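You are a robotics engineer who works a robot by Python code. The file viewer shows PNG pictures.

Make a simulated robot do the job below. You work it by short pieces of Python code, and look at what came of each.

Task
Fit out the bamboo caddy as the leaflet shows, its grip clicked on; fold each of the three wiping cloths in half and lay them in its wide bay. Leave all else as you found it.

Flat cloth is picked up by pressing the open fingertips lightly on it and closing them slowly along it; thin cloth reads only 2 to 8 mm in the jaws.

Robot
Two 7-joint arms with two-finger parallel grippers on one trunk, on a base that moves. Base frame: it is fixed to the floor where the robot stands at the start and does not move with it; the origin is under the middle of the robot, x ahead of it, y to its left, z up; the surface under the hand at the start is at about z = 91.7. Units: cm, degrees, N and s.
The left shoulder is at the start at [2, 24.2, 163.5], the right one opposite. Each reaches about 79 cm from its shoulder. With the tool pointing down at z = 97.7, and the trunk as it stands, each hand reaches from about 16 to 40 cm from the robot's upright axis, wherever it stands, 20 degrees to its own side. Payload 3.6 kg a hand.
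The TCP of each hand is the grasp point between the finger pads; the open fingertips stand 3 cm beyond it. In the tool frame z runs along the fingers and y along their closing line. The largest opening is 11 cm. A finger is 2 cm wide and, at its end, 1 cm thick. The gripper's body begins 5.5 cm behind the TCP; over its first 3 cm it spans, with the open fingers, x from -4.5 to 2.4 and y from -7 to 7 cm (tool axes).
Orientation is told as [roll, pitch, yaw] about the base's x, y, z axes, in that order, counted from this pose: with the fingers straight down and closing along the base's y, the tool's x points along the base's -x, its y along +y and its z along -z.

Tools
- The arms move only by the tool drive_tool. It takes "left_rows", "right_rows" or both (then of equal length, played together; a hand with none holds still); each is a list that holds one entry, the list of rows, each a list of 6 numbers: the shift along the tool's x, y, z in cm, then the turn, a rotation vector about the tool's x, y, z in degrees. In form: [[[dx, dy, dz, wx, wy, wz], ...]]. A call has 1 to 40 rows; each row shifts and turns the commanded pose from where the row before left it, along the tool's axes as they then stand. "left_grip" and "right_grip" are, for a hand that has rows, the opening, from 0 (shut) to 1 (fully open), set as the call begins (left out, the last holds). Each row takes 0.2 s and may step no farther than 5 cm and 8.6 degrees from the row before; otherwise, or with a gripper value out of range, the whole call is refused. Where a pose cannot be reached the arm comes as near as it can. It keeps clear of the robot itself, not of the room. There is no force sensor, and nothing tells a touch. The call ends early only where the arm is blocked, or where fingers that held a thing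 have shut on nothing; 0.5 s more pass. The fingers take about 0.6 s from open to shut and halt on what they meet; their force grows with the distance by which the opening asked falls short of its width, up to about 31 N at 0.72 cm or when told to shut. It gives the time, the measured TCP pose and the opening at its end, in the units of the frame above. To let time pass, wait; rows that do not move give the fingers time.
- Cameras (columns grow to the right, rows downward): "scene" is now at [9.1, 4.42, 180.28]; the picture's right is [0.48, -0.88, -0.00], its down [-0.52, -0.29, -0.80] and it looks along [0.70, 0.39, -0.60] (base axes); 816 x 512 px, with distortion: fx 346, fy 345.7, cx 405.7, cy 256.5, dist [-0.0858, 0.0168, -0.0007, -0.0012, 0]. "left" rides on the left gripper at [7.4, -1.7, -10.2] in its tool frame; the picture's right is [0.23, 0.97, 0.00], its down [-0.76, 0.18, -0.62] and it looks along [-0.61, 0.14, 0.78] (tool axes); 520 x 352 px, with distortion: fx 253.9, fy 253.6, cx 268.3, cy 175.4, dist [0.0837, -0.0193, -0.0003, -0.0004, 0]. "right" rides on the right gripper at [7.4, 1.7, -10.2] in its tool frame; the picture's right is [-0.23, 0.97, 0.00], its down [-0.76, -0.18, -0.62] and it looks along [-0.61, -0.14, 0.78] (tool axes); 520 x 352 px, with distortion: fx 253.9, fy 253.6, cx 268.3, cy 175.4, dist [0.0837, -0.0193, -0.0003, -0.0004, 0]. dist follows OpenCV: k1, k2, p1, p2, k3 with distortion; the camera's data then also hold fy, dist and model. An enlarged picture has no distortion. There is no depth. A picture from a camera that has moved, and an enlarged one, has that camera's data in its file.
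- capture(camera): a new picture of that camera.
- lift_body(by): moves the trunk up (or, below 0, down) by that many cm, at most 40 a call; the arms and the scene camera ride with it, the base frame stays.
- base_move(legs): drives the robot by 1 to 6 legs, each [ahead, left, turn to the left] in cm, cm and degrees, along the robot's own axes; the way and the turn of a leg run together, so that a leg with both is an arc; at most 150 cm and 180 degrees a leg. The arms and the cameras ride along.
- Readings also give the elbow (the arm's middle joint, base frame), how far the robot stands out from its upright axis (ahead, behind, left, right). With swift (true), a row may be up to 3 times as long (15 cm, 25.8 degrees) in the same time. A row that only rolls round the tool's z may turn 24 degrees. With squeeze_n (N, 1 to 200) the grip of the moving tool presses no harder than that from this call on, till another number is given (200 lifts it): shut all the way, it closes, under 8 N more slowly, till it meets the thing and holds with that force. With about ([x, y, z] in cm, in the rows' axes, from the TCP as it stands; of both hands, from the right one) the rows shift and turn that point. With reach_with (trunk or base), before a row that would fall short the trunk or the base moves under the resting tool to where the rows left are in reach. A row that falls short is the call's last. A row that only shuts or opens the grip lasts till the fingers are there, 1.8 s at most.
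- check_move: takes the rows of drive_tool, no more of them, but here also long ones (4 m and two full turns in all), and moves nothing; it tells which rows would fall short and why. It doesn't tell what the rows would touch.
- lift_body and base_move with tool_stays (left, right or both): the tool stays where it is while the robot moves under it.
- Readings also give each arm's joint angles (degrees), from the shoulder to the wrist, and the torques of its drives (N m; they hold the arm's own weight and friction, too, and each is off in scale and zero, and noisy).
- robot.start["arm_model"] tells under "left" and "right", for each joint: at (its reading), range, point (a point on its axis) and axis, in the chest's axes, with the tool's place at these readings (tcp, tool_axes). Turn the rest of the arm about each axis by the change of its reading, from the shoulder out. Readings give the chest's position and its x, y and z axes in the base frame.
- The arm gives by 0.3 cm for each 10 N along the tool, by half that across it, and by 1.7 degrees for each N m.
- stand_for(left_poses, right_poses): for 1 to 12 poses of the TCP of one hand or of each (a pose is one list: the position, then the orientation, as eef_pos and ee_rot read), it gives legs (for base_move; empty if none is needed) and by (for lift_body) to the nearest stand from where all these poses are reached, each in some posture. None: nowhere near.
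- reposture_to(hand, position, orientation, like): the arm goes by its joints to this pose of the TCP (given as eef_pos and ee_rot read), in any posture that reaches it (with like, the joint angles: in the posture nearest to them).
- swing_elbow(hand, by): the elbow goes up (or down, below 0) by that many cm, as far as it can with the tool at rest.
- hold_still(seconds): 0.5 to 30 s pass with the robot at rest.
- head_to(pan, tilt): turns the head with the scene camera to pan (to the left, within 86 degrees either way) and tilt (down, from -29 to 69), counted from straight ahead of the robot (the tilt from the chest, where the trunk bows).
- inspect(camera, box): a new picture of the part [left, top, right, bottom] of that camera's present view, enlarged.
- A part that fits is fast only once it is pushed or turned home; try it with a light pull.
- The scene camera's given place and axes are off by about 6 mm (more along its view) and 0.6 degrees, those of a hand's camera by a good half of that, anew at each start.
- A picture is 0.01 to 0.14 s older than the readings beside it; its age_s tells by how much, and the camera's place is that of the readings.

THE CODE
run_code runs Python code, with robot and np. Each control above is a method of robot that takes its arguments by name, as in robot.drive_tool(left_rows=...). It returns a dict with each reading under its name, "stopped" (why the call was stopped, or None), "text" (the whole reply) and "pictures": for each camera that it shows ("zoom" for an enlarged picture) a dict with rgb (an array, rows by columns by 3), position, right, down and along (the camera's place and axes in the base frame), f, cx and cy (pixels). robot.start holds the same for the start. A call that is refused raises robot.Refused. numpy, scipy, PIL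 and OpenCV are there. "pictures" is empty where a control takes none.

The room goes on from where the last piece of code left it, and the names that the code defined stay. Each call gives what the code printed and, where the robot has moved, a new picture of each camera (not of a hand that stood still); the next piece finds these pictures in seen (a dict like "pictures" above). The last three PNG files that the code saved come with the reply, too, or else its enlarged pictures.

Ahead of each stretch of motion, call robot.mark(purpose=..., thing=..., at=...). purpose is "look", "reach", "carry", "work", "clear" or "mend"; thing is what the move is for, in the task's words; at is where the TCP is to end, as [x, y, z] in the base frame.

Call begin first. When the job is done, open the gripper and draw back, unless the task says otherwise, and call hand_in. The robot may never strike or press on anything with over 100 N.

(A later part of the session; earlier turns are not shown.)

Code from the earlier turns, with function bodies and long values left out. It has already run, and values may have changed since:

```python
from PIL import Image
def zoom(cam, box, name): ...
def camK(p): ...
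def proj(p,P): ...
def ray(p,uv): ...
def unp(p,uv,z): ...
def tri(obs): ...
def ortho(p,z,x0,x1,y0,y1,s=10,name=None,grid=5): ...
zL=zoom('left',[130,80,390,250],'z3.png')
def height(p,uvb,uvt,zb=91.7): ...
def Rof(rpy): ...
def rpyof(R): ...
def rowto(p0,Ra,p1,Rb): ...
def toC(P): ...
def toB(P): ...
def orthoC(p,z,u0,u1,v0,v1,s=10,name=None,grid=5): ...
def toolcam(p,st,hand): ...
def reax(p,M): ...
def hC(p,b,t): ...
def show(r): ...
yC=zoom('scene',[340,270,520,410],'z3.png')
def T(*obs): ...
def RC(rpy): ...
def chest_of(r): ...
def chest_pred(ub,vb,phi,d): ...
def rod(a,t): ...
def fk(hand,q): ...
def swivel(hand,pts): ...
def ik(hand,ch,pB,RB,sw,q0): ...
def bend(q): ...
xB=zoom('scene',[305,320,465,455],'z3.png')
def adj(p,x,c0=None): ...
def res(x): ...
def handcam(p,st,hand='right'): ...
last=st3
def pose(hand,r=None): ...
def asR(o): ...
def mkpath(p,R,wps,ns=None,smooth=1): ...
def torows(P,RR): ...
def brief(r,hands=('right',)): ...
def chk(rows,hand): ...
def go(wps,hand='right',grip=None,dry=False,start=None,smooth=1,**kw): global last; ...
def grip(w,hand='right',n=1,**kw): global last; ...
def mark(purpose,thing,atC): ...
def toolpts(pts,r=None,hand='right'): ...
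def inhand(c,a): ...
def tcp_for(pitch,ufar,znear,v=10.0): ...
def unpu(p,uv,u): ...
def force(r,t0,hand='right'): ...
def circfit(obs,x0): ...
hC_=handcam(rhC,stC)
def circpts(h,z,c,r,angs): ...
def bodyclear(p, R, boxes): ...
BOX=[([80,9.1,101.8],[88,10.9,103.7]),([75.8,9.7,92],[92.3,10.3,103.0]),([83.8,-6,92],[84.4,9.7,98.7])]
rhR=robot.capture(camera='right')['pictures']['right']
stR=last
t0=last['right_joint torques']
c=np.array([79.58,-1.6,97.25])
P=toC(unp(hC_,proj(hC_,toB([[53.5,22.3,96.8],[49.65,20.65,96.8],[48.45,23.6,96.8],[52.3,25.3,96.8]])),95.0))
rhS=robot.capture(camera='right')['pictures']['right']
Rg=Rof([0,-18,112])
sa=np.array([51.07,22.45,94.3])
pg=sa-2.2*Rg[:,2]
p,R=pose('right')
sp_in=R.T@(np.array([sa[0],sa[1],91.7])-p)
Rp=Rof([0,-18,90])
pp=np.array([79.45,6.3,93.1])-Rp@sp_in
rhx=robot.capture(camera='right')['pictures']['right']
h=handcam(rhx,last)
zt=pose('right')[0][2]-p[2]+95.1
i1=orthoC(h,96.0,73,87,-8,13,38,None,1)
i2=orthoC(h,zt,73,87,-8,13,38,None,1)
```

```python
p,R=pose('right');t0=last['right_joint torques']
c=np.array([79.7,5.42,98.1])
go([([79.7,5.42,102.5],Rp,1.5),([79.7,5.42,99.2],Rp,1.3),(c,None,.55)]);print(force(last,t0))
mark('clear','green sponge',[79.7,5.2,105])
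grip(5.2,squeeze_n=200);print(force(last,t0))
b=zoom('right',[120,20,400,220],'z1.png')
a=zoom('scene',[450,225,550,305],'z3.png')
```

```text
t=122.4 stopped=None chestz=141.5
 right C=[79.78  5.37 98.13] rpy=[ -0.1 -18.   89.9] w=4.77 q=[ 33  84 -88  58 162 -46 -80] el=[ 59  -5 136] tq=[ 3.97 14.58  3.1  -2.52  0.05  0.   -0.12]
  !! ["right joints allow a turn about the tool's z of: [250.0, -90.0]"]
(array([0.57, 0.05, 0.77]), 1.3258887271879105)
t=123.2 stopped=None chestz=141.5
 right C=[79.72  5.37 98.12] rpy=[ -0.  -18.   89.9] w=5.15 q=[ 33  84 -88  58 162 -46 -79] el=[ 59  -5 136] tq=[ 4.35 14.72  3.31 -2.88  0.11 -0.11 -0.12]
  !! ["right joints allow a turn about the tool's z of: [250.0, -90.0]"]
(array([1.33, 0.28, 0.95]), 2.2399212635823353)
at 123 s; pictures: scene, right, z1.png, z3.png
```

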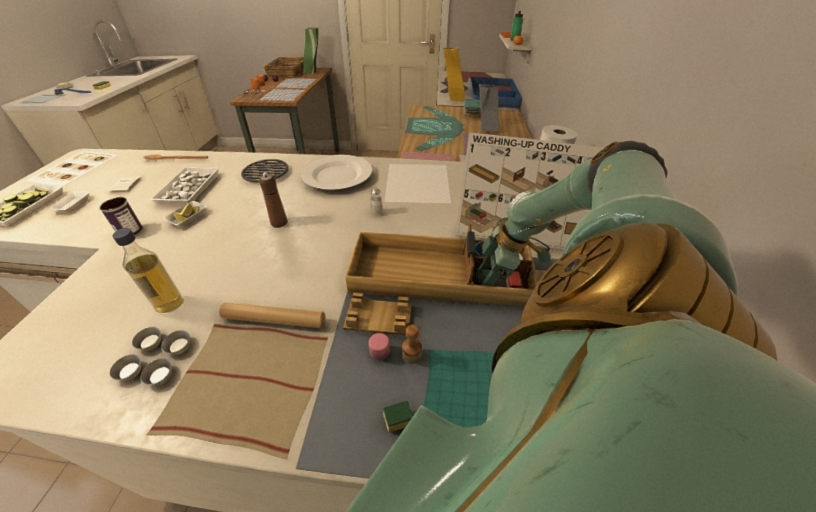

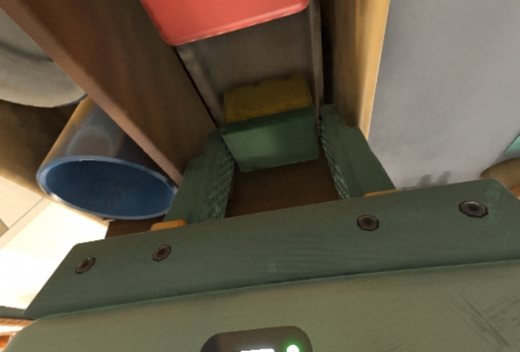

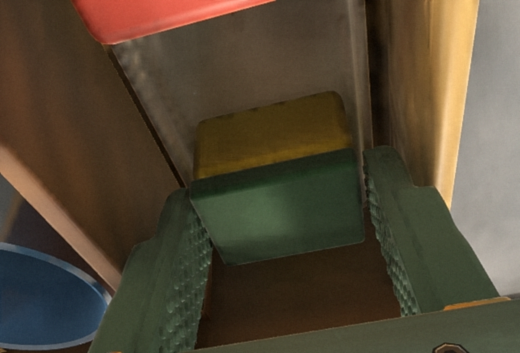

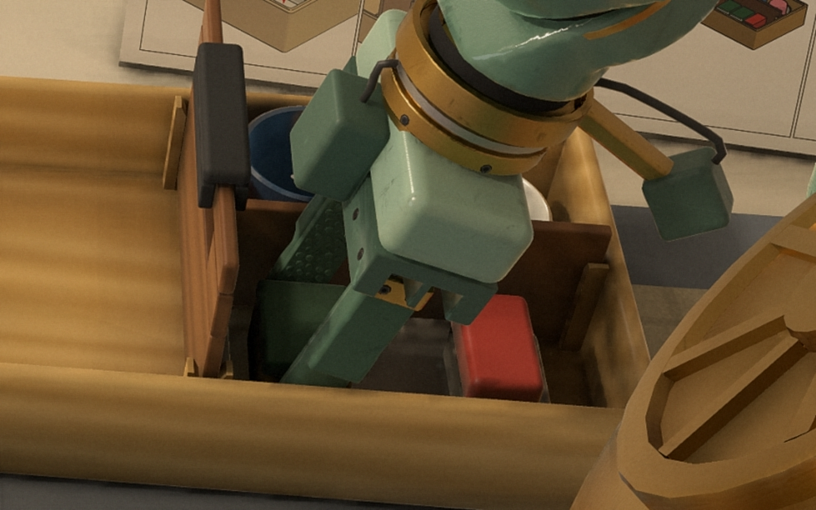

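```python
p,R=pose('right')
go([(p+[0,-.2,2.5],None,1.5),(p+[0,-.6,6.5],None,3)])
a=zoom('scene',[450,225,550,305],'z2.png')
Rg=Rof([0,0,24])
mark('reach','green sponge',[44.4,23.6,96.4])
go([([66,7,105.5],[0,-10,68],3.8),([47,21,104.5],[0,-1,28],3.8),([44.4,23.6,101.3],Rg,2.5)],grip=6.2)
rhS=robot.capture(camera='right')['pictures']['right'];stS=last
orthoC(handcam(rhS,last),95.05,38,64,14,36,36,'z1.png',1);
```

```text
t=124.6 stopped=None chestz=141.5
 right C=[ 79.7    4.75 104.58] rpy=[ -0.1 -17.9  90. ] w=5.15 q=[ 36  95 -84  69 155 -49 -71] el=[ 59  -8 141] tq=[ 3.71 13.63  3.96 -2.67  0.2  -0.11 -0.19]
  !! ["right joints allow a turn about the tool's z of: [250.0, -100.0]"]
t=127.6 stopped=None chestz=141.4
 right C=[ 44.37  23.79 101.31] rpy=[ 0.  0. 24.] w=6.17 q=[ 18  65 -58 132  75 -96 128] el=[ 58  -1 127] tq=[ 4.89  7.91  4.02  3.59 -0.14 -0.07 -0.18]
  !! ["right joints allow a turn about the tool's z of: [40.0, -300.0]"]
at 128 s; pictures: scene, right, z2.png, z1.png
```

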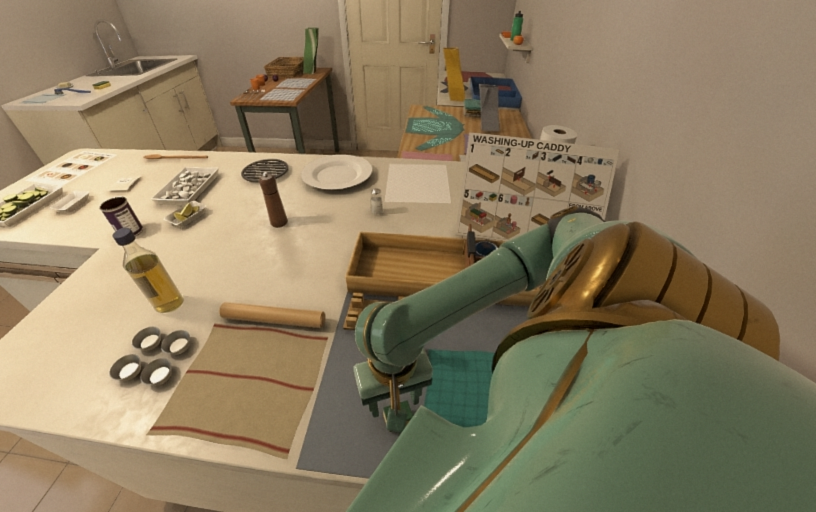

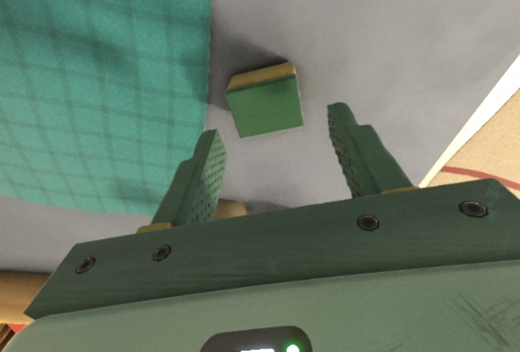

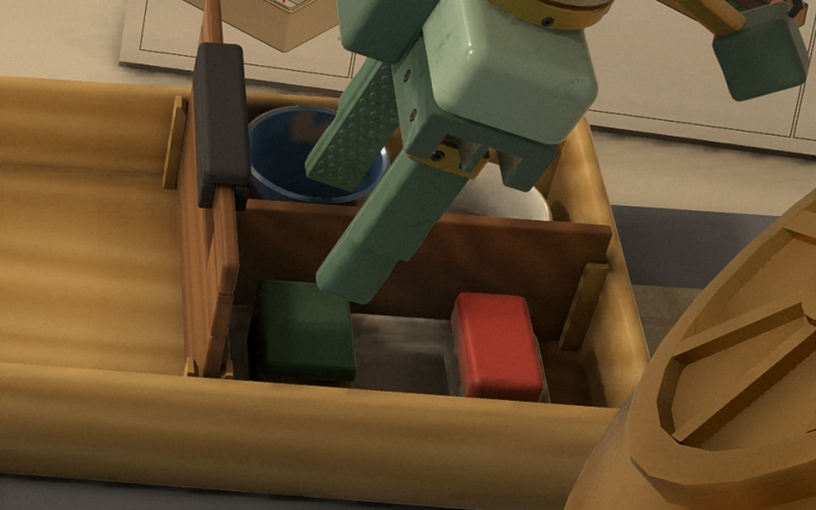

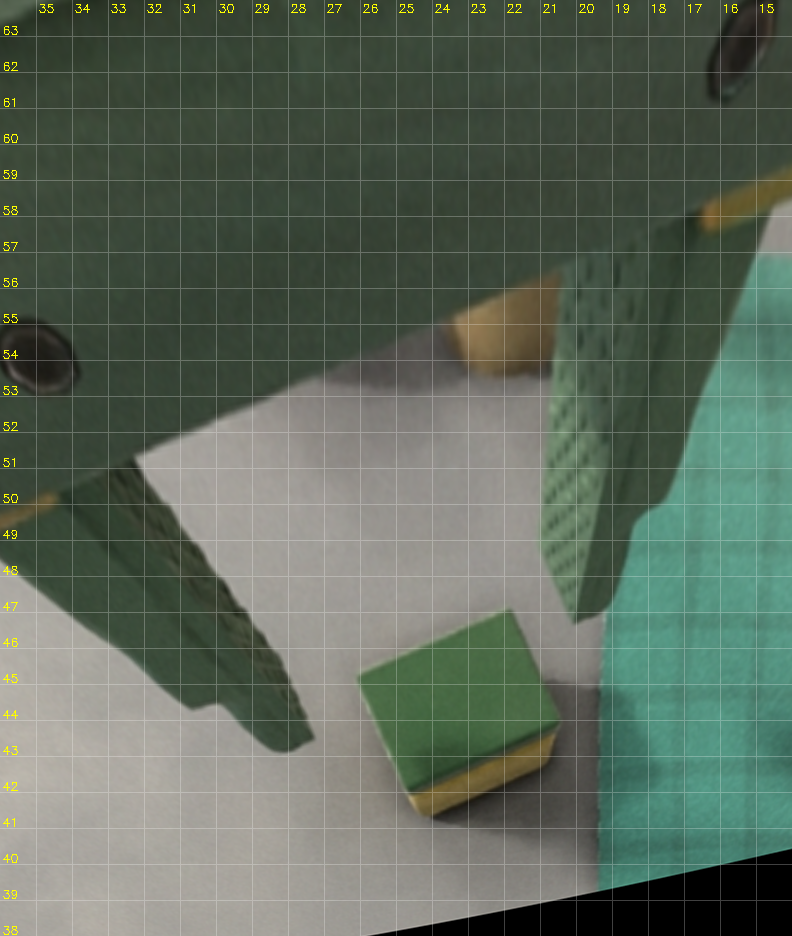

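```python
Rg=Rof([0,0,23.5]);pg=np.array([44.6,23.26,96.5])
mark('reach','green sponge',pg)
go([(pg+[0,0,3],Rg,1.8),(pg,Rg,1.4)])
grip(0,squeeze_n=12)
p,R=pose('right')
Rp=Rof([0,0,90]);pp=np.array([79.7,2.2,98.1])
mark('carry','green sponge',pp)
go([(p+[0,0,3],None,1.6),(p+[2,-2,8],[0,0,30],3),([60,11,105.5],[0,0,62],3.6),([75,2.4,105],Rp,3.4),(pp+[0,0,6.2],Rp,2)])
rhx=robot.capture(camera='right')['pictures']['right']
h=handcam(rhx,last)
zt=pose('right')[0][2]-p[2]+95.05
i1=orthoC(h,96.2,73,87,-8,13,38,None,1);i2=orthoC(h,zt,73,87,-8,13,38,None,1)
Image.fromarray(np.vstack([i1,i2])).save('z2.png')
a=zoom('scene',[450,225,550,305],'z3.png');print(toC(h['position']))
```

```text
t=129.0 stopped=None chestz=141.4
 right C=[44.7  23.18 96.51] rpy=[ 0.   0.  23.6] w=6.17 q=[ 14  62 -59 124  67 -89 122] el=[ 57  -1 125] tq=[ 4.62  6.99  3.6   4.14 -0.13 -0.01 -0.15]
  !! ["right joints allow a turn about the tool's z of: [50.0, -300.0]"]
t=130.1 stopped=None chestz=141.4
 right C=[44.72 23.14 96.53] rpy=[ 0.   0.  23.6] w=4.77 q=[ 14  62 -59 124  67 -89 122] el=[ 57  -1 125] tq=[ 4.65  6.34  3.29  4.42  0.04  0.08 -0.13]
  !! ["right joints allow a turn about the tool's z of: [50.0, -300.0]"]
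t=134.2 stopped=None chestz=141.5
 right C=[ 79.54   2.21 104.28] rpy=[-0.2  0.1 89.6] w=4.77 q=[ 20  94 -65  72 127 -56 -43] el=[ 59  -7 142] tq=[ 3.24 16.23  4.   -2.32 -0.1  -0.05 -0.19]
  !! ["right joints allow a turn about the tool's z of: [210.0, -130.0]"]
[ 78.18  -4.94 114.42]
at 134 s; pictures: scene, right, z2.png, z3.png
```

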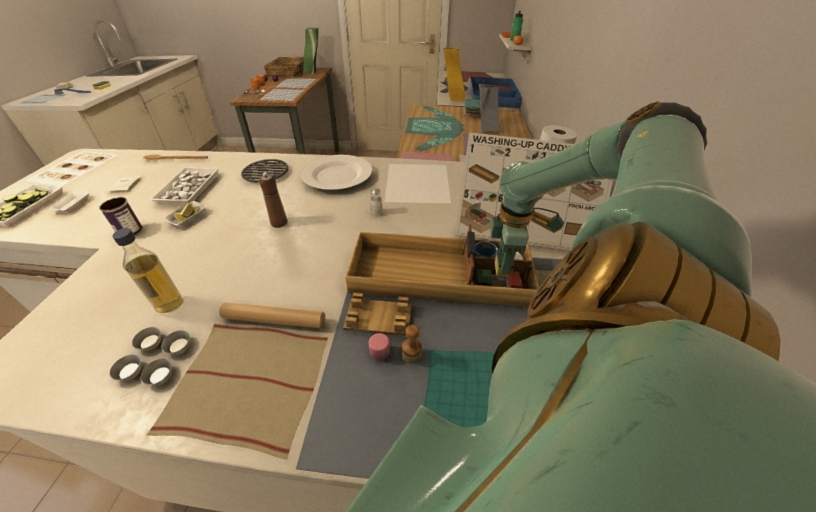

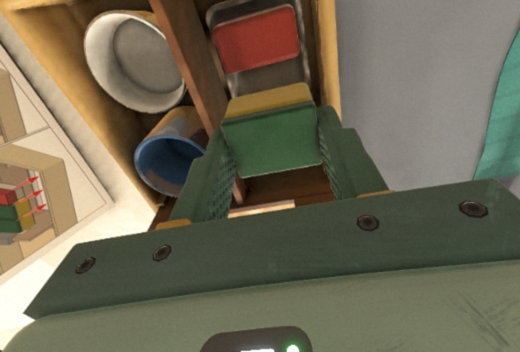

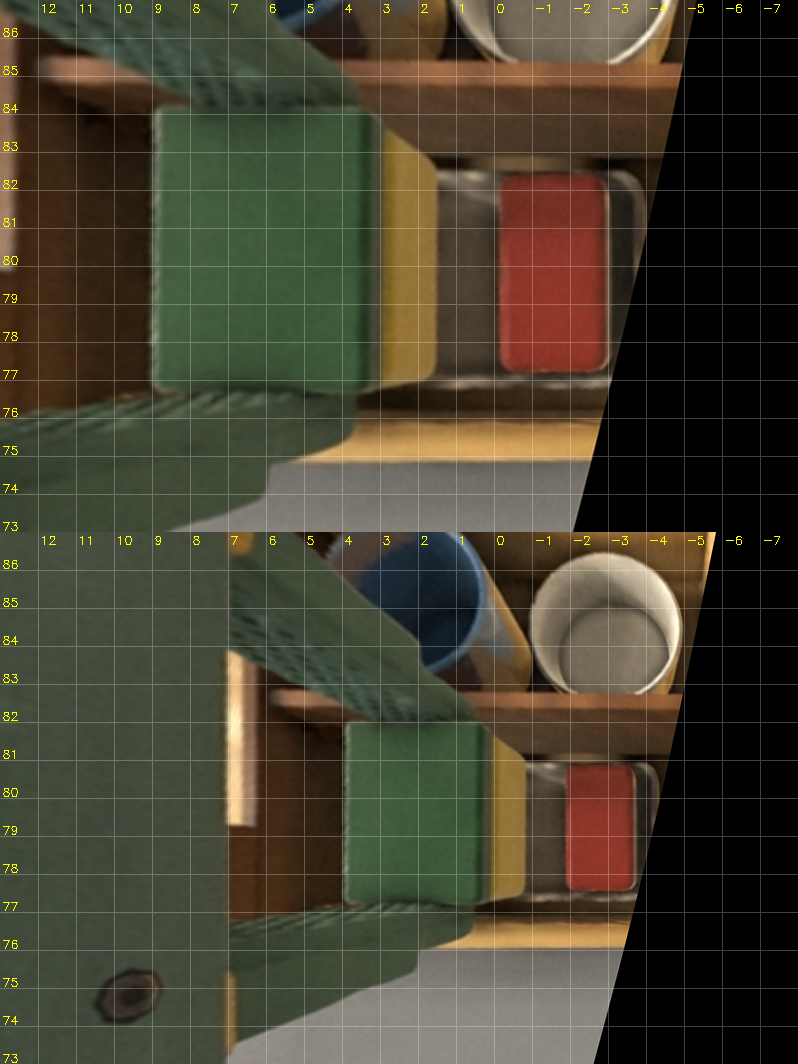

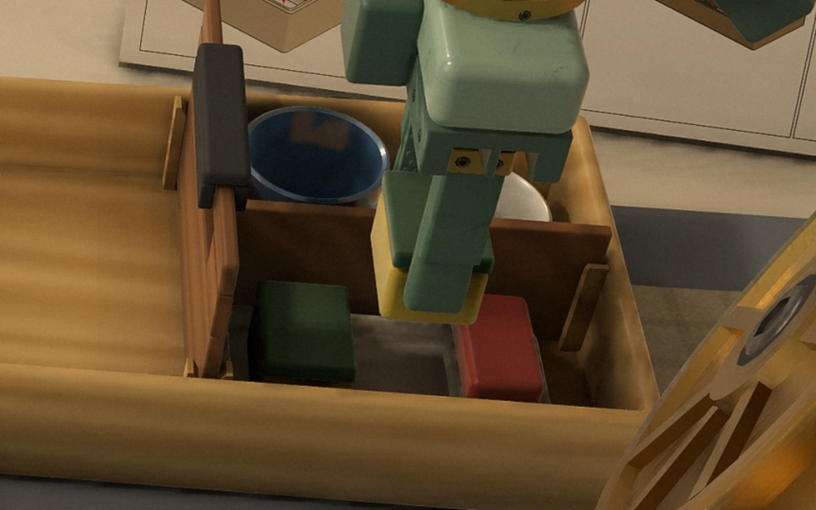

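```python
p,R=pose('right');t0=last['right_joint torques']
c=np.array([79.7,2.25,98.1])
go([([79.7,2.25,102.5],Rp,1.5),([79.7,2.25,99.2],Rp,1.3),(c,None,.55)]);print(force(last,t0))
mark('clear','green sponge',[79.7,2.2,105])
grip(5.2,squeeze_n=200);print(force(last,t0))
b=zoom('right',[120,20,400,220],'z1.png')
print('pink',circfit([(xB,[(351,82),(428,80),(390,48)]),(yC,[(196,405),(260,407),(228,380)]),(zL,[(220,254),(270,256),(245,281)])],[58.5,29,95,2]))
print(hC(xB,(388,146),(388,112)))
```

```text
t=136.3 stopped=None chestz=141.5
 right C=[79.75  2.16 98.16] rpy=[-0.1 -0.1 90.1] w=4.77 q=[ 19  84 -66  61 126 -54 -49] el=[ 59  -5 136] tq=[ 4.47 15.46  3.89 -2.45 -0.02 -0.19 -0.18]
  !! ["right joints allow a turn about the tool's z of: [220.0, -120.0]"]
(array([ 1.55,  1.36, -1.63]), -0.3687997537619308)
t=137.1 stopped=None chestz=141.5
 right C=[79.73  2.2  98.12] rpy=[ 0.  -0.1 90.1] w=5.15 q=[ 19  84 -66  61 126 -54 -49] el=[ 59  -5 136] tq=[ 3.71 16.34  3.54 -2.09 -0.07 -0.07 -0.12]
  !! ["right joints allow a turn about the tool's z of: [220.0, -120.0]"]
(array([-0.86,  0.1 ,  0.96]), 0.1269848289946009)
pink (array([59.74, 29.24, 94.27,  2.4 ]), np.float64(0.347230878630699))
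(array([57.26, 28.88, 91.7 ]), array([57.3 , 28.7 , 95.26]))
at 137 s; pictures: scene, right, z1.png
```

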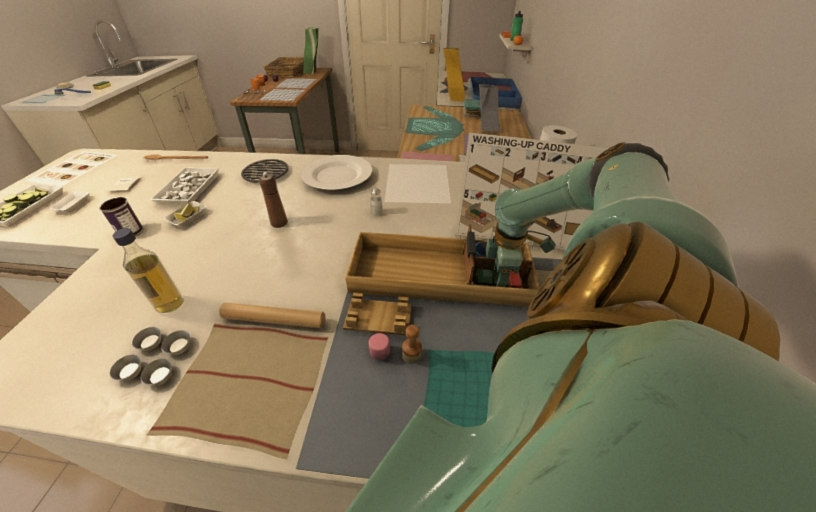

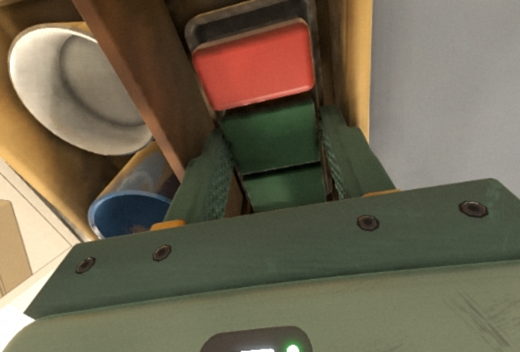

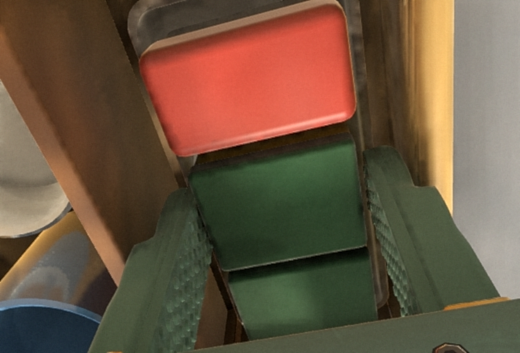

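```python
p,R=pose('right')
go([(p+[0,0,2.5],None,1.5),(p+[0,0,6.7],None,3)])
a=zoom('scene',[450,225,550,305],'z2.png')
Rg=Rof([0,22,165])
mark('reach','pink soap',[58.1,29.4,97])
go([([69,7,106.5],[0,8,118],3.8),([59,26,106],[0,21,161],3.8),([58.1,29.4,102.5],Rg,2.5)],grip=5.4)
rhS=robot.capture(camera='right')['pictures']['right'];stS=last
orthoC(handcam(rhS,last),95.6,50,66,16,36,42,'z1.png',1);print(toC(handcam(rhS,last)['position']))
```

```text
t=138.4 stopped=None chestz=141.5
 right C=[ 79.72   2.14 104.86] rpy=[-0.1 -0.1 90.1] w=5.15 q=[ 19  95 -64  72 128 -57 -44] el=[ 59  -7 142] tq=[ 3.35 16.21  3.92 -2.29  0.02 -0.07 -0.18]
  !! ["right joints allow a turn about the tool's z of: [220.0, -130.0]"]
t=141.3 stopped=None chestz=141.4
 right C=[ 58.06  29.4  102.5 ] rpy=[  0.1  21.8 164.9] w=5.46 q=[  30   59  -57  113   76 -115  -17] el=[ 58   4 126] tq=[ 8.    7.03  5.76  3.32 -0.44 -0.36 -0.18]
  !! ["right joints allow a turn about the tool's z of: [250.0, -150.0]"]
[ 60.51  27.38 114.58]
at 141 s; pictures: scene, right, z2.png, z1.png
```

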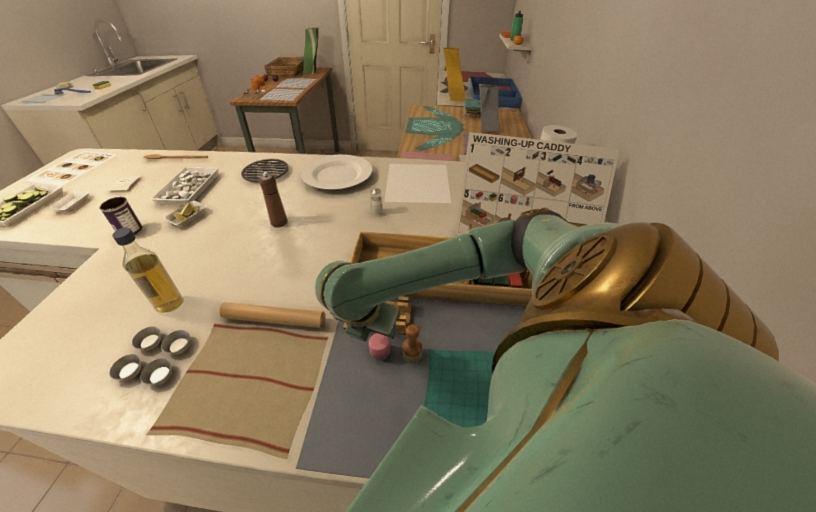

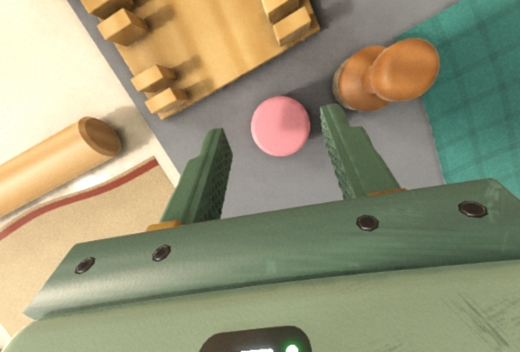

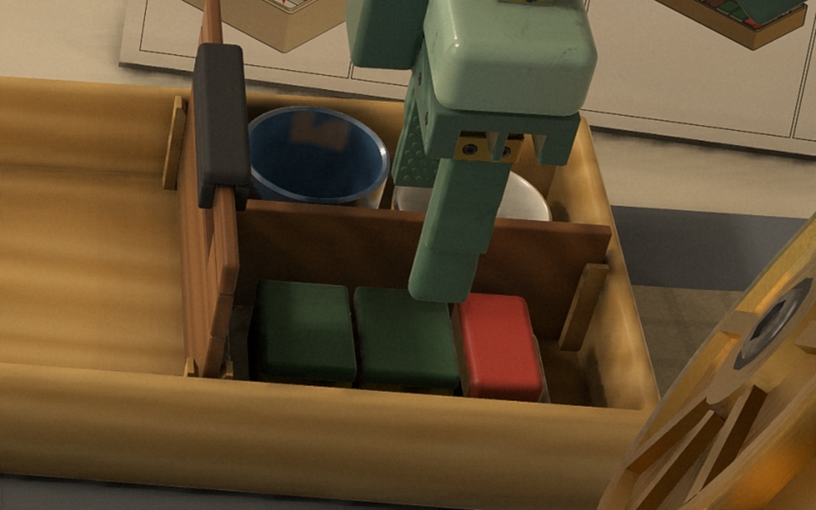

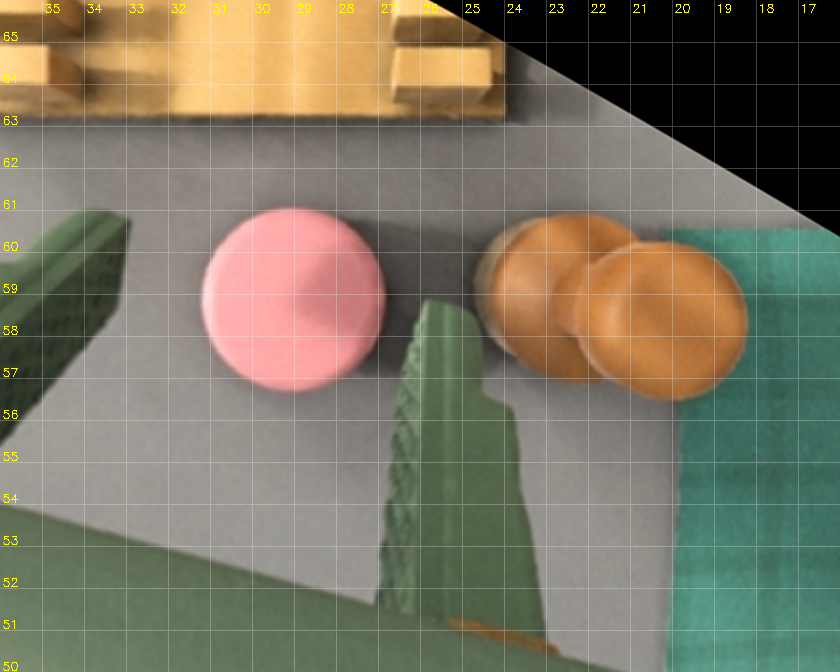

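```python
Rg=Rof([0,22,165]);pk=np.array([58.9,29.03,95.2])
pg=pk-2.4*Rg[:,2]
mark('reach','pink soap',pg)
go([(pg+[0,0,2.6],Rg,1.6),(pg,Rg,1.3)],grip=5.3)
grip(0,squeeze_n=15)
a=zoom('right',[130,20,430,220],'z1.png')
p,R=pose('right');pk_in=R.T@(np.array([pk[0],pk[1],91.7])-p);print(pk_in)
Rp=Rof([0,22,180]);pp=np.array([88.3,-1.85,93.0])-Rp@pk_in;print(pp,bodyclear(pp,Rp,BOX))
mark('carry','pink soap',pp)
go([(p+[0,0,3],None,1.6),(p+[2,0,9.5],[0,22,166],3),([68,14,107.5],[0,22,172],3.6),([77,-1,106.5],Rp,3.6),(pp+[-.3,0,7.3],Rp,3),(pp+[0,0,5.2],Rp,2)])
rhx=robot.capture(camera='right')['pictures']['right']
h=handcam(rhx,last)
zt=pose('right')[0][2]-p[2]+95.8
i1=orthoC(h,95.6,80,95,-9,12,36,None,1);i2=orthoC(h,zt,80,95,-9,12,36,None,1)
Image.fromarray(np.vstack([i1,i2])).save('z2.png')
a=zoom('scene',[460,205,560,295],'z3.png');print(toC(h['position']))
```

```text
t=142.4 stopped=None chestz=141.4
 right C=[58.01 29.19 97.39] rpy=[  0.1  21.7 165.4] w=5.46 q=[  27   55  -59  106   66 -106  -22] el=[ 57   4 124] tq=[ 7.87  7.27  5.05  3.38 -0.43 -0.31 -0.1 ]
  !! ["right joints allow a turn about the tool's z of: [250.0, -150.0]"]
t=143.6 stopped=None chestz=141.4
 right C=[58.03 29.26 97.51] rpy=[  0.   22.2 165.4] w=4.19 q=[  27   55  -59  106   66 -107  -22] el=[ 57   4 124] tq=[ 8.34  6.52  4.85  2.74 -0.3  -0.41 -0.09]
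  !! ["right joints allow a turn about the tool's z of: [250.0, -150.0]"]
[-1.36  0.    5.72]
[87.42 -1.85 98.81] [3.95, 4.55, 4.25]
t=148.2 stopped=None chestz=141.5
 right C=[ 87.42  -1.98 103.76] rpy=[ -0.2  21.9 179.9] w=4.19 q=[   7   93  -60   64  115  -29 -140] el=[ 59  -7 141] tq=[ 3.5  18.28  3.63 -3.17 -0.24  0.25 -0.09]
  !! ["right joints allow a turn about the tool's z of: [310.0, -30.0]"]
[ 90.28  -3.34 115.82]
at 148 s; pictures: scene, right, z1.png, z2.png, z3.png
```

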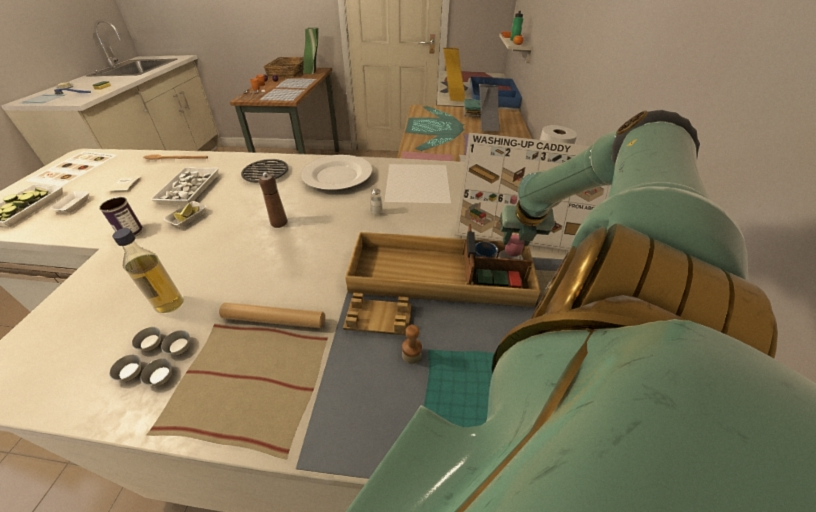

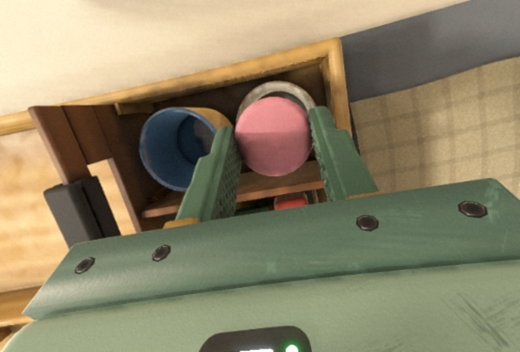

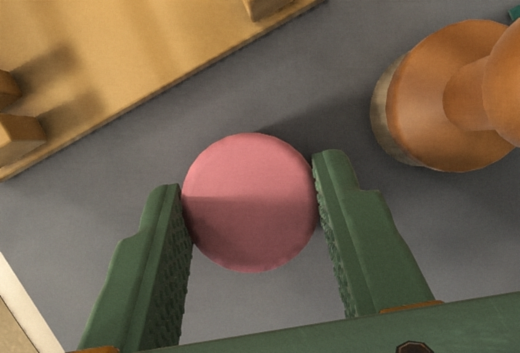

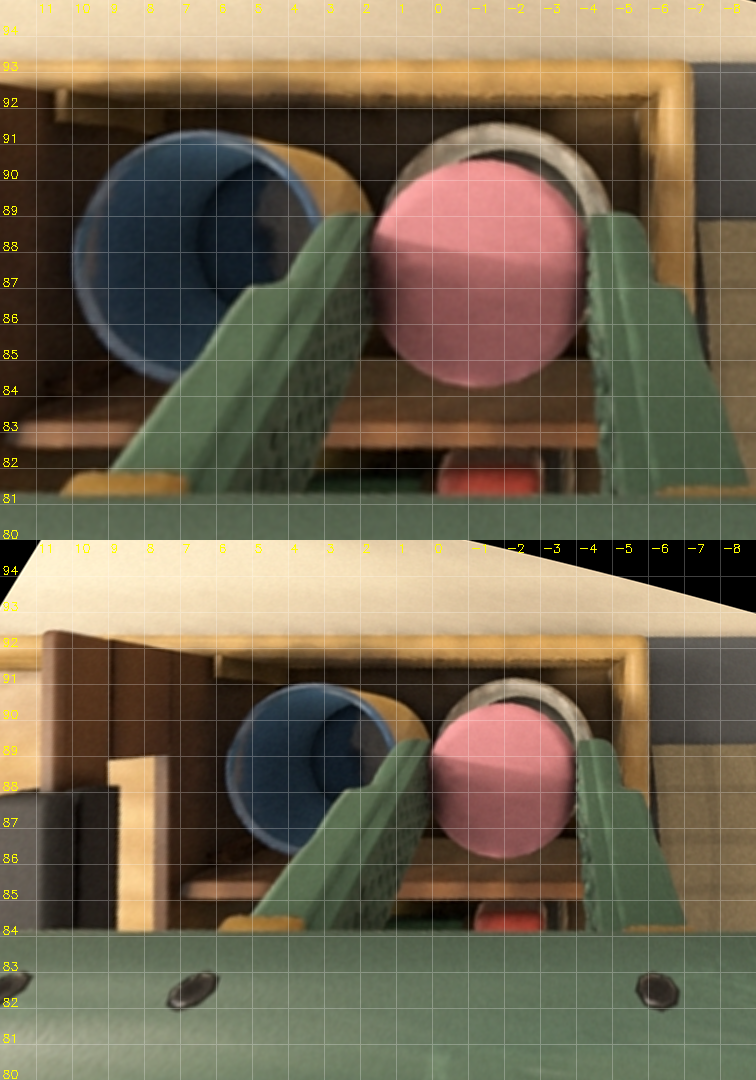

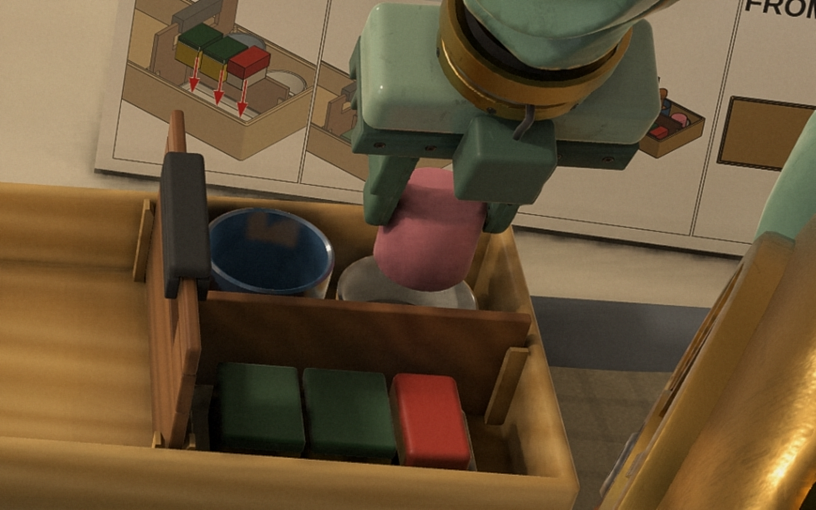

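```python
p,R=pose('right');t0=last['right_joint torques']
c=np.array([87.42,-1.83,98.85])
go([([87.42,-1.83,102.5],Rp,1.3),([87.42,-1.83,99.9],Rp,1.3),(c,None,.55)]);print(force(last,t0))
mark('clear','pink soap',[86.5,-1.8,106])
grip(4.8,squeeze_n=200);print(force(last,t0))
b=zoom('right',[120,20,400,220],'z1.png')
hS=handcam(rhS,stS)
print('knob',T((hS,(405,69)),(xB,(510,41))),T((hS,(405,69)),(handcam(rhR,stR),(520,185))))
print('head',toC(unp(hS,proj(hS,toB([[58.9,22.3,95.6]])),95.3)))
```

```text
t=149.5 stopped=None chestz=141.5
 right C=[87.44 -1.7  98.91] rpy=[ -0.2  22.  179.9] w=4.19 q=[   8   83  -58   55  112  -29 -143] el=[ 59  -6 136] tq=[ 2.81 17.32  2.64 -2.45 -0.12  0.02 -0.14]
  !! ["right joints allow a turn about the tool's z of: [310.0, -30.0]"]
(array([-3.03, -0.46, -0.09]), -2.493957487157626)
t=150.1 stopped=None chestz=141.5
 right C=[87.47 -1.83 98.84] rpy=[ -0.2  22.1 179.9] w=4.77 q=[   8   83  -58   55  112  -29 -143] el=[ 59  -6 136] tq=[ 3.69 17.05  3.53 -3.15 -0.12  0.06 -0.12]
  !! ["right joints allow a turn about the tool's z of: [310.0, -30.0]"]
(array([ 2.23,  0.54, -3.42]), -1.6761914068353987)
knob (array([ 59.04,  21.97, 100.55]), [0.07, 0.07]) (array([58.53, 21.48, 99.85]), [0.47, 0.47])
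head [[58.88 22.22 95.3 ]]
at 150 s; pictures: scene, right, z1.png
```

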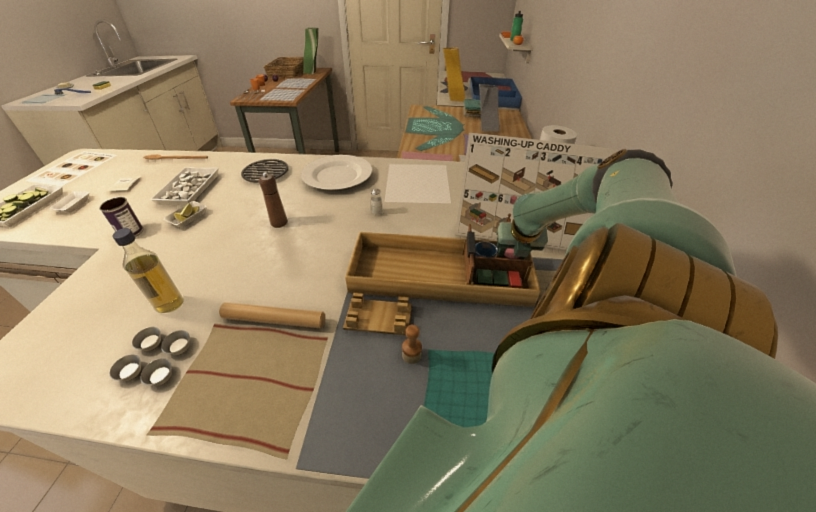

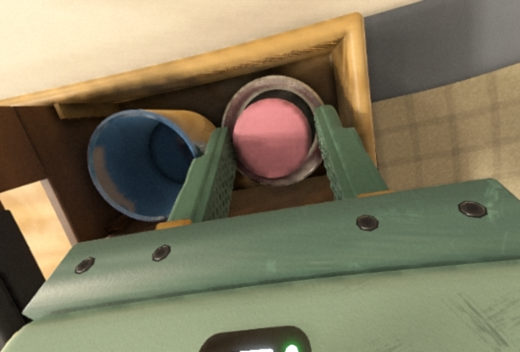

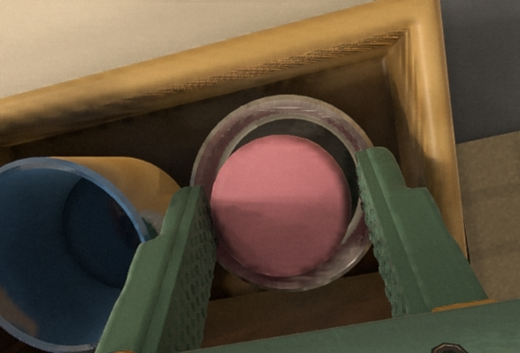

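```python
p,R=pose('right')
go([(p+[-.1,-.1,2.5],None,1.5),(p+[-.8,-.1,7],None,3)])
a=zoom('scene',[460,225,550,295],'z2.png')
Rg=Rof([0,22,178]);kn=np.array([58.92,22.25,100.7])
pg=kn-1.2*Rg[:,2]
mark('reach','brush',pg)
go([([74,2,108],Rg,3.8),([60,19.5,109],Rg,3.8),(pg+[0,0,5],Rg,2.5)],grip=4.4)
rhS=robot.capture(camera='right')['pictures']['right'];stS=last
orthoC(handcam(rhS,last),100.7,52,66,15,30,50,'z1.png',1);print(toC(handcam(rhS,last)['position']))
a=zoom('scene',[380,290,450,370],'z3.png')
```

```text
t=151.9 stopped=None chestz=141.5
 right C=[ 86.64  -1.76 105.94] rpy=[ -0.2  22.  179.9] w=4.77 q=[   5   98  -60   70  114  -28 -137] el=[ 59  -7 143] tq=[ 3.54 17.05  3.68 -3.48 -0.18  0.07 -0.14]
  !! ["right joints allow a turn about the tool's z of: [340.0, -30.0]"]
t=155.4 stopped=None chestz=141.5
 right C=[ 58.51  22.22 106.71] rpy=[  0.1  21.9 178. ] w=4.37 q=[  15   77  -46  130   71 -102  -31] el=[ 59  -4 133] tq=[ 5.08 10.03  5.    2.67 -0.43 -0.32 -0.09]
  !! ["right joints allow a turn about the tool's z of: [270.0, -140.0]"]
[ 61.3   20.82 118.8 ]
at 155 s; pictures: scene, right, z2.png, z1.png, z3.png
```

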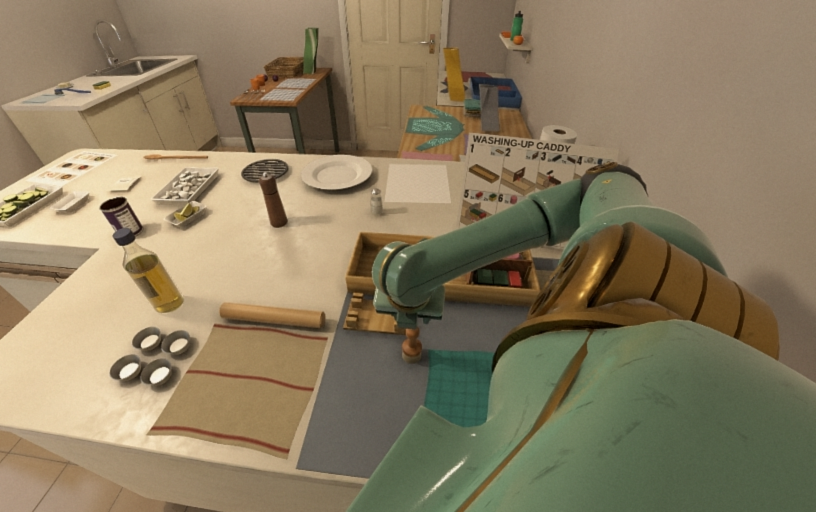

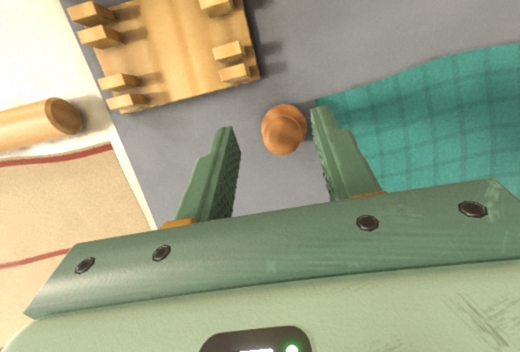

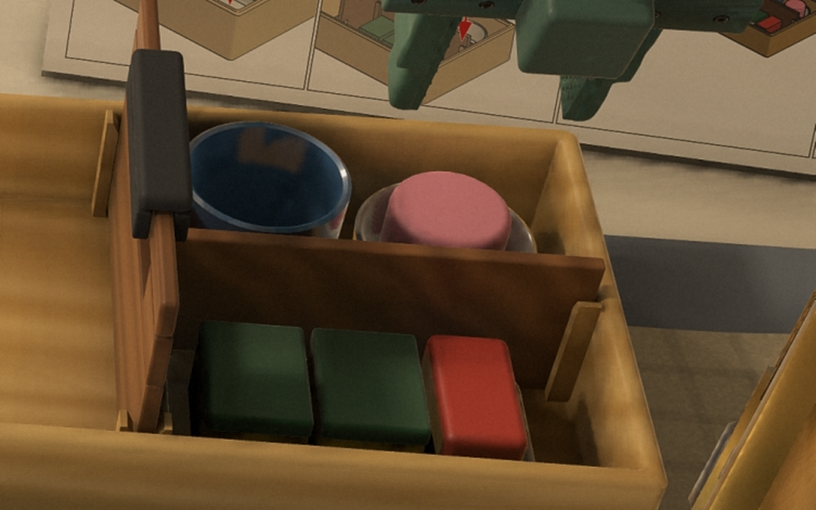

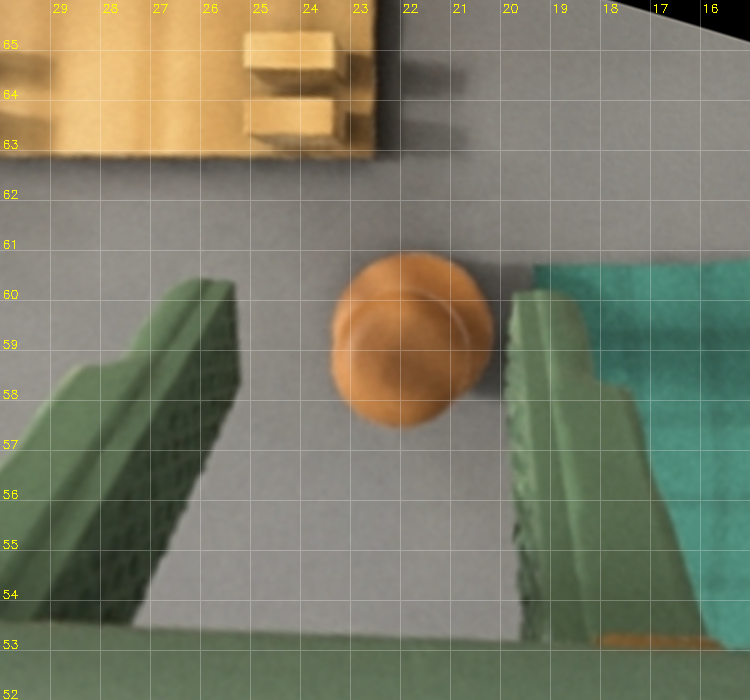

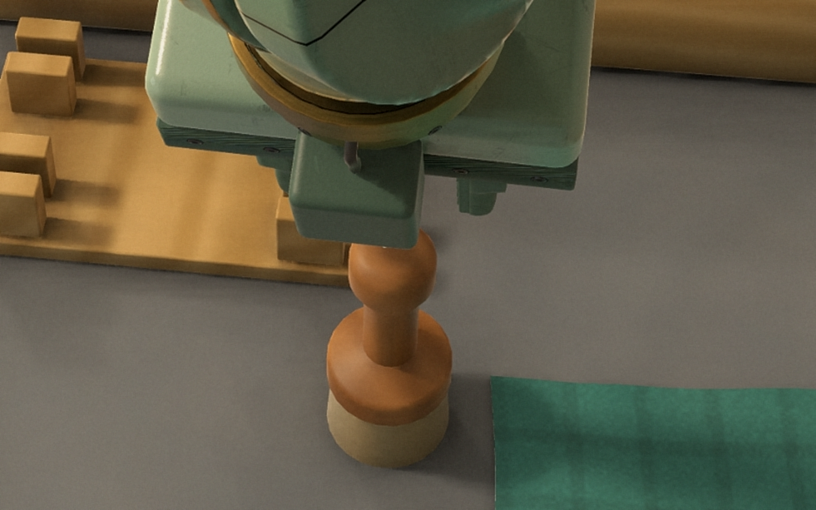

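```python
Rg=Rof([0,22,178]);kn=np.array([58.83,22.02,100.3])
pg=kn-1.2*Rg[:,2]
mark('reach','brush',pg)
go([(pg+[0,0,2.6],Rg,1.6),(pg,Rg,1.3)])
grip(0,squeeze_n=18)
a=zoom('right',[130,20,430,220],'z1.png')
p,R=pose('right');br_in=R.T@(np.array([kn[0],kn[1],91.7])-p);print(br_in)
Rp=Rof([0,22,182]);pp=np.array([88.2,5.1,93.0])-Rp@br_in;print(pp,bodyclear(pp,Rp,BOX))
mark('carry','brush',pp)
go([(p+[0,0,3],None,1.6),(p+[3,-3,8.5],[0,22,179],3),([73,5,111],Rp,3.6),(pp+[-.3,-.3,8],Rp,3),(pp+[0,0,6.8],Rp,1.5)])
rhx=robot.capture(camera='right')['pictures']['right']
h=handcam(rhx,last)
zt=pose('right')[0][2]-p[2]+95.0
i1=orthoC(h,98.45,80,95,-7,14,36,None,1);i2=orthoC(h,zt,80,95,-7,14,36,None,1)
Image.fromarray(np.vstack([i1,i2])).save('z2.png')
a=zoom('scene',[445,195,545,285],'z3.png');print(toC(h['position']))
```

```text
t=156.7 stopped=None chestz=141.5
 right C=[ 58.35  22.   101.44] rpy=[  0.1  21.9 178. ] w=4.37 q=[ 11  72 -49 123  61 -96 -34] el=[ 58  -4 130] tq=[ 5.12  9.99  4.72  2.97 -0.43 -0.36 -0.13]
  !! ["right joints allow a turn about the tool's z of: [270.0, -140.0]"]
t=157.8 stopped=None chestz=141.5
 right C=[ 58.37  22.04 101.45] rpy=[  0.1  22.  178. ] w=2.67 q=[ 12  72 -49 123  61 -96 -33] el=[ 58  -3 130] tq=[ 4.63  8.21  4.17  3.17 -0.23 -0.24 -0.12]
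  !! ["right joints allow a turn about the tool's z of: [270.0, -140.0]"]
[-3.23 -0.01  9.21]
[ 87.74   5.07 102.75] [3.25, 3.95, 7.79]
t=162.4 stopped=None chestz=141.5
 right C=[ 87.76   5.09 109.58] rpy=[  -0.2   22.1 -178. ] w=2.67 q=[   5   97  -44   73  103  -42 -123] el=[ 59  -6 143] tq=[ 5.36 16.68  4.84 -3.02 -0.34  0.01 -0.1 ]
  !! ["right joints allow a turn about the tool's z of: [330.0, -50.0]"]
[ 90.61   3.83 121.64]
at 162 s; pictures: scene, right, z1.png, z2.png, z3.png
```

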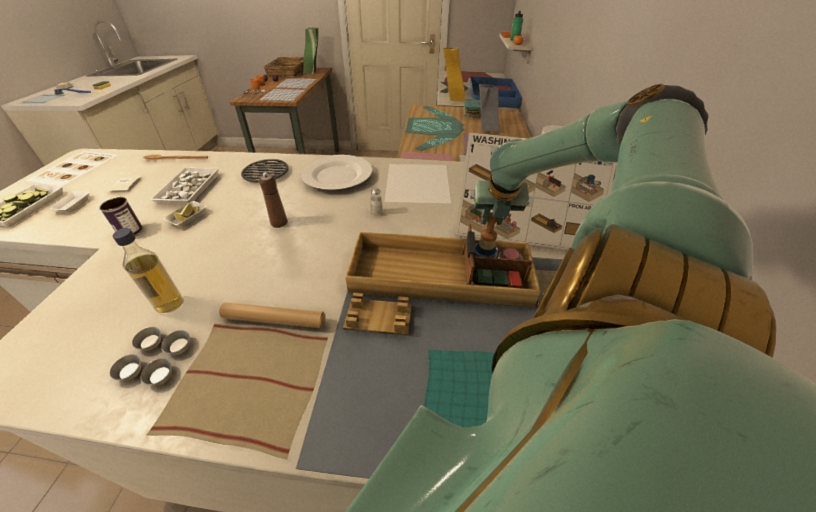

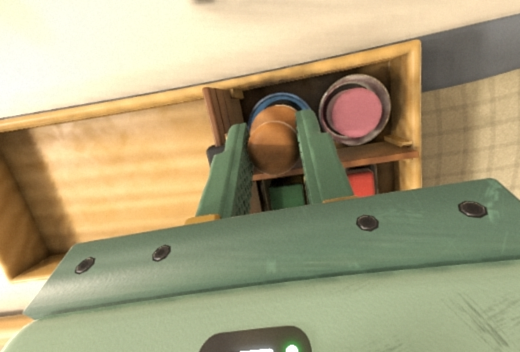

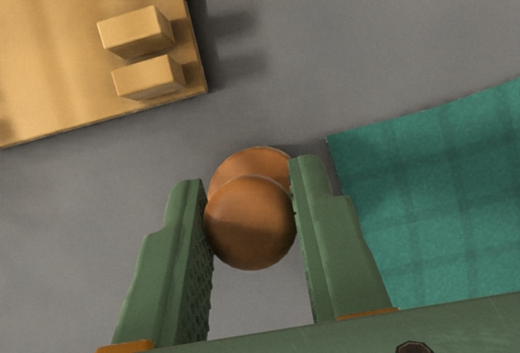

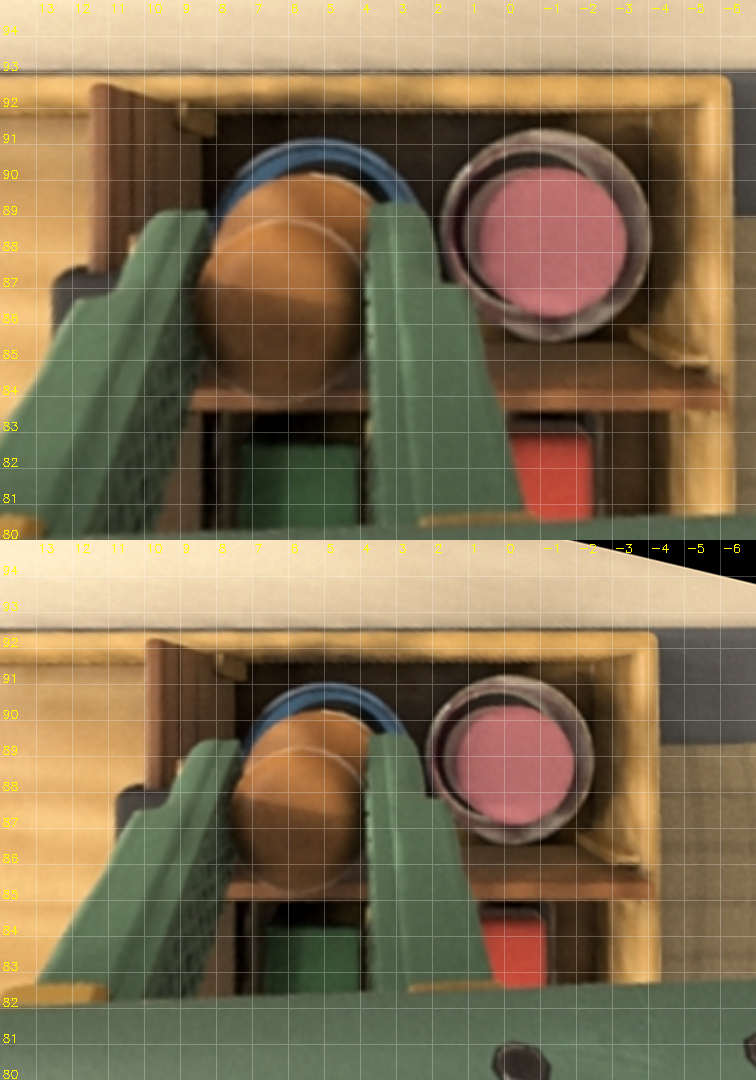

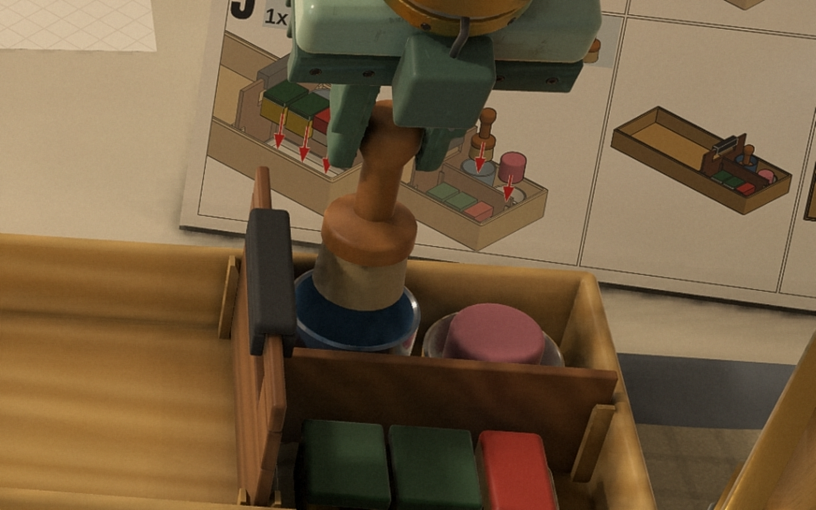

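```python
p,R=pose('right');t0=last['right_joint torques']
c=np.array([87.7,5.13,102.7])
go([([87.7,5.13,104],Rp,1.5),(c,None,.6)]);print(force(last,t0))
mark('clear','brush',[84,3,112])
grip(3.8,squeeze_n=200);print(force(last,t0))
b=zoom('right',[120,20,400,220],'z1.png')
```

```text
t=164.1 stopped=None chestz=141.5
 right C=[ 87.67   5.19 102.94] rpy=[   0.1   22.3 -177.9] w=2.67 q=[   6   85  -42   65   94  -42 -124] el=[ 59  -6 137] tq=[ 2.81 14.91  3.49 -1.43 -0.16 -0.22 -0.15]
  !! ["right joints allow a turn about the tool's z of: [290.0, -50.0]"]
(array([-7.76, -1.67,  0.57]), -5.205244917028578)
t=164.7 stopped=None chestz=141.5
 right C=[ 87.68   5.18 102.65] rpy=[   0.    22.1 -177.9] w=3.75 q=[   5   85  -42   65   94  -42 -124] el=[ 59  -6 137] tq=[ 5.12 16.46  4.76 -2.01 -0.21 -0.03 -0.11]
  !! ["right joints allow a turn about the tool's z of: [290.0, -50.0]"]
(array([-4.26,  0.21,  2.42]), -0.7651529684622466)
at 165 s; pictures: scene, right, z1.png
```

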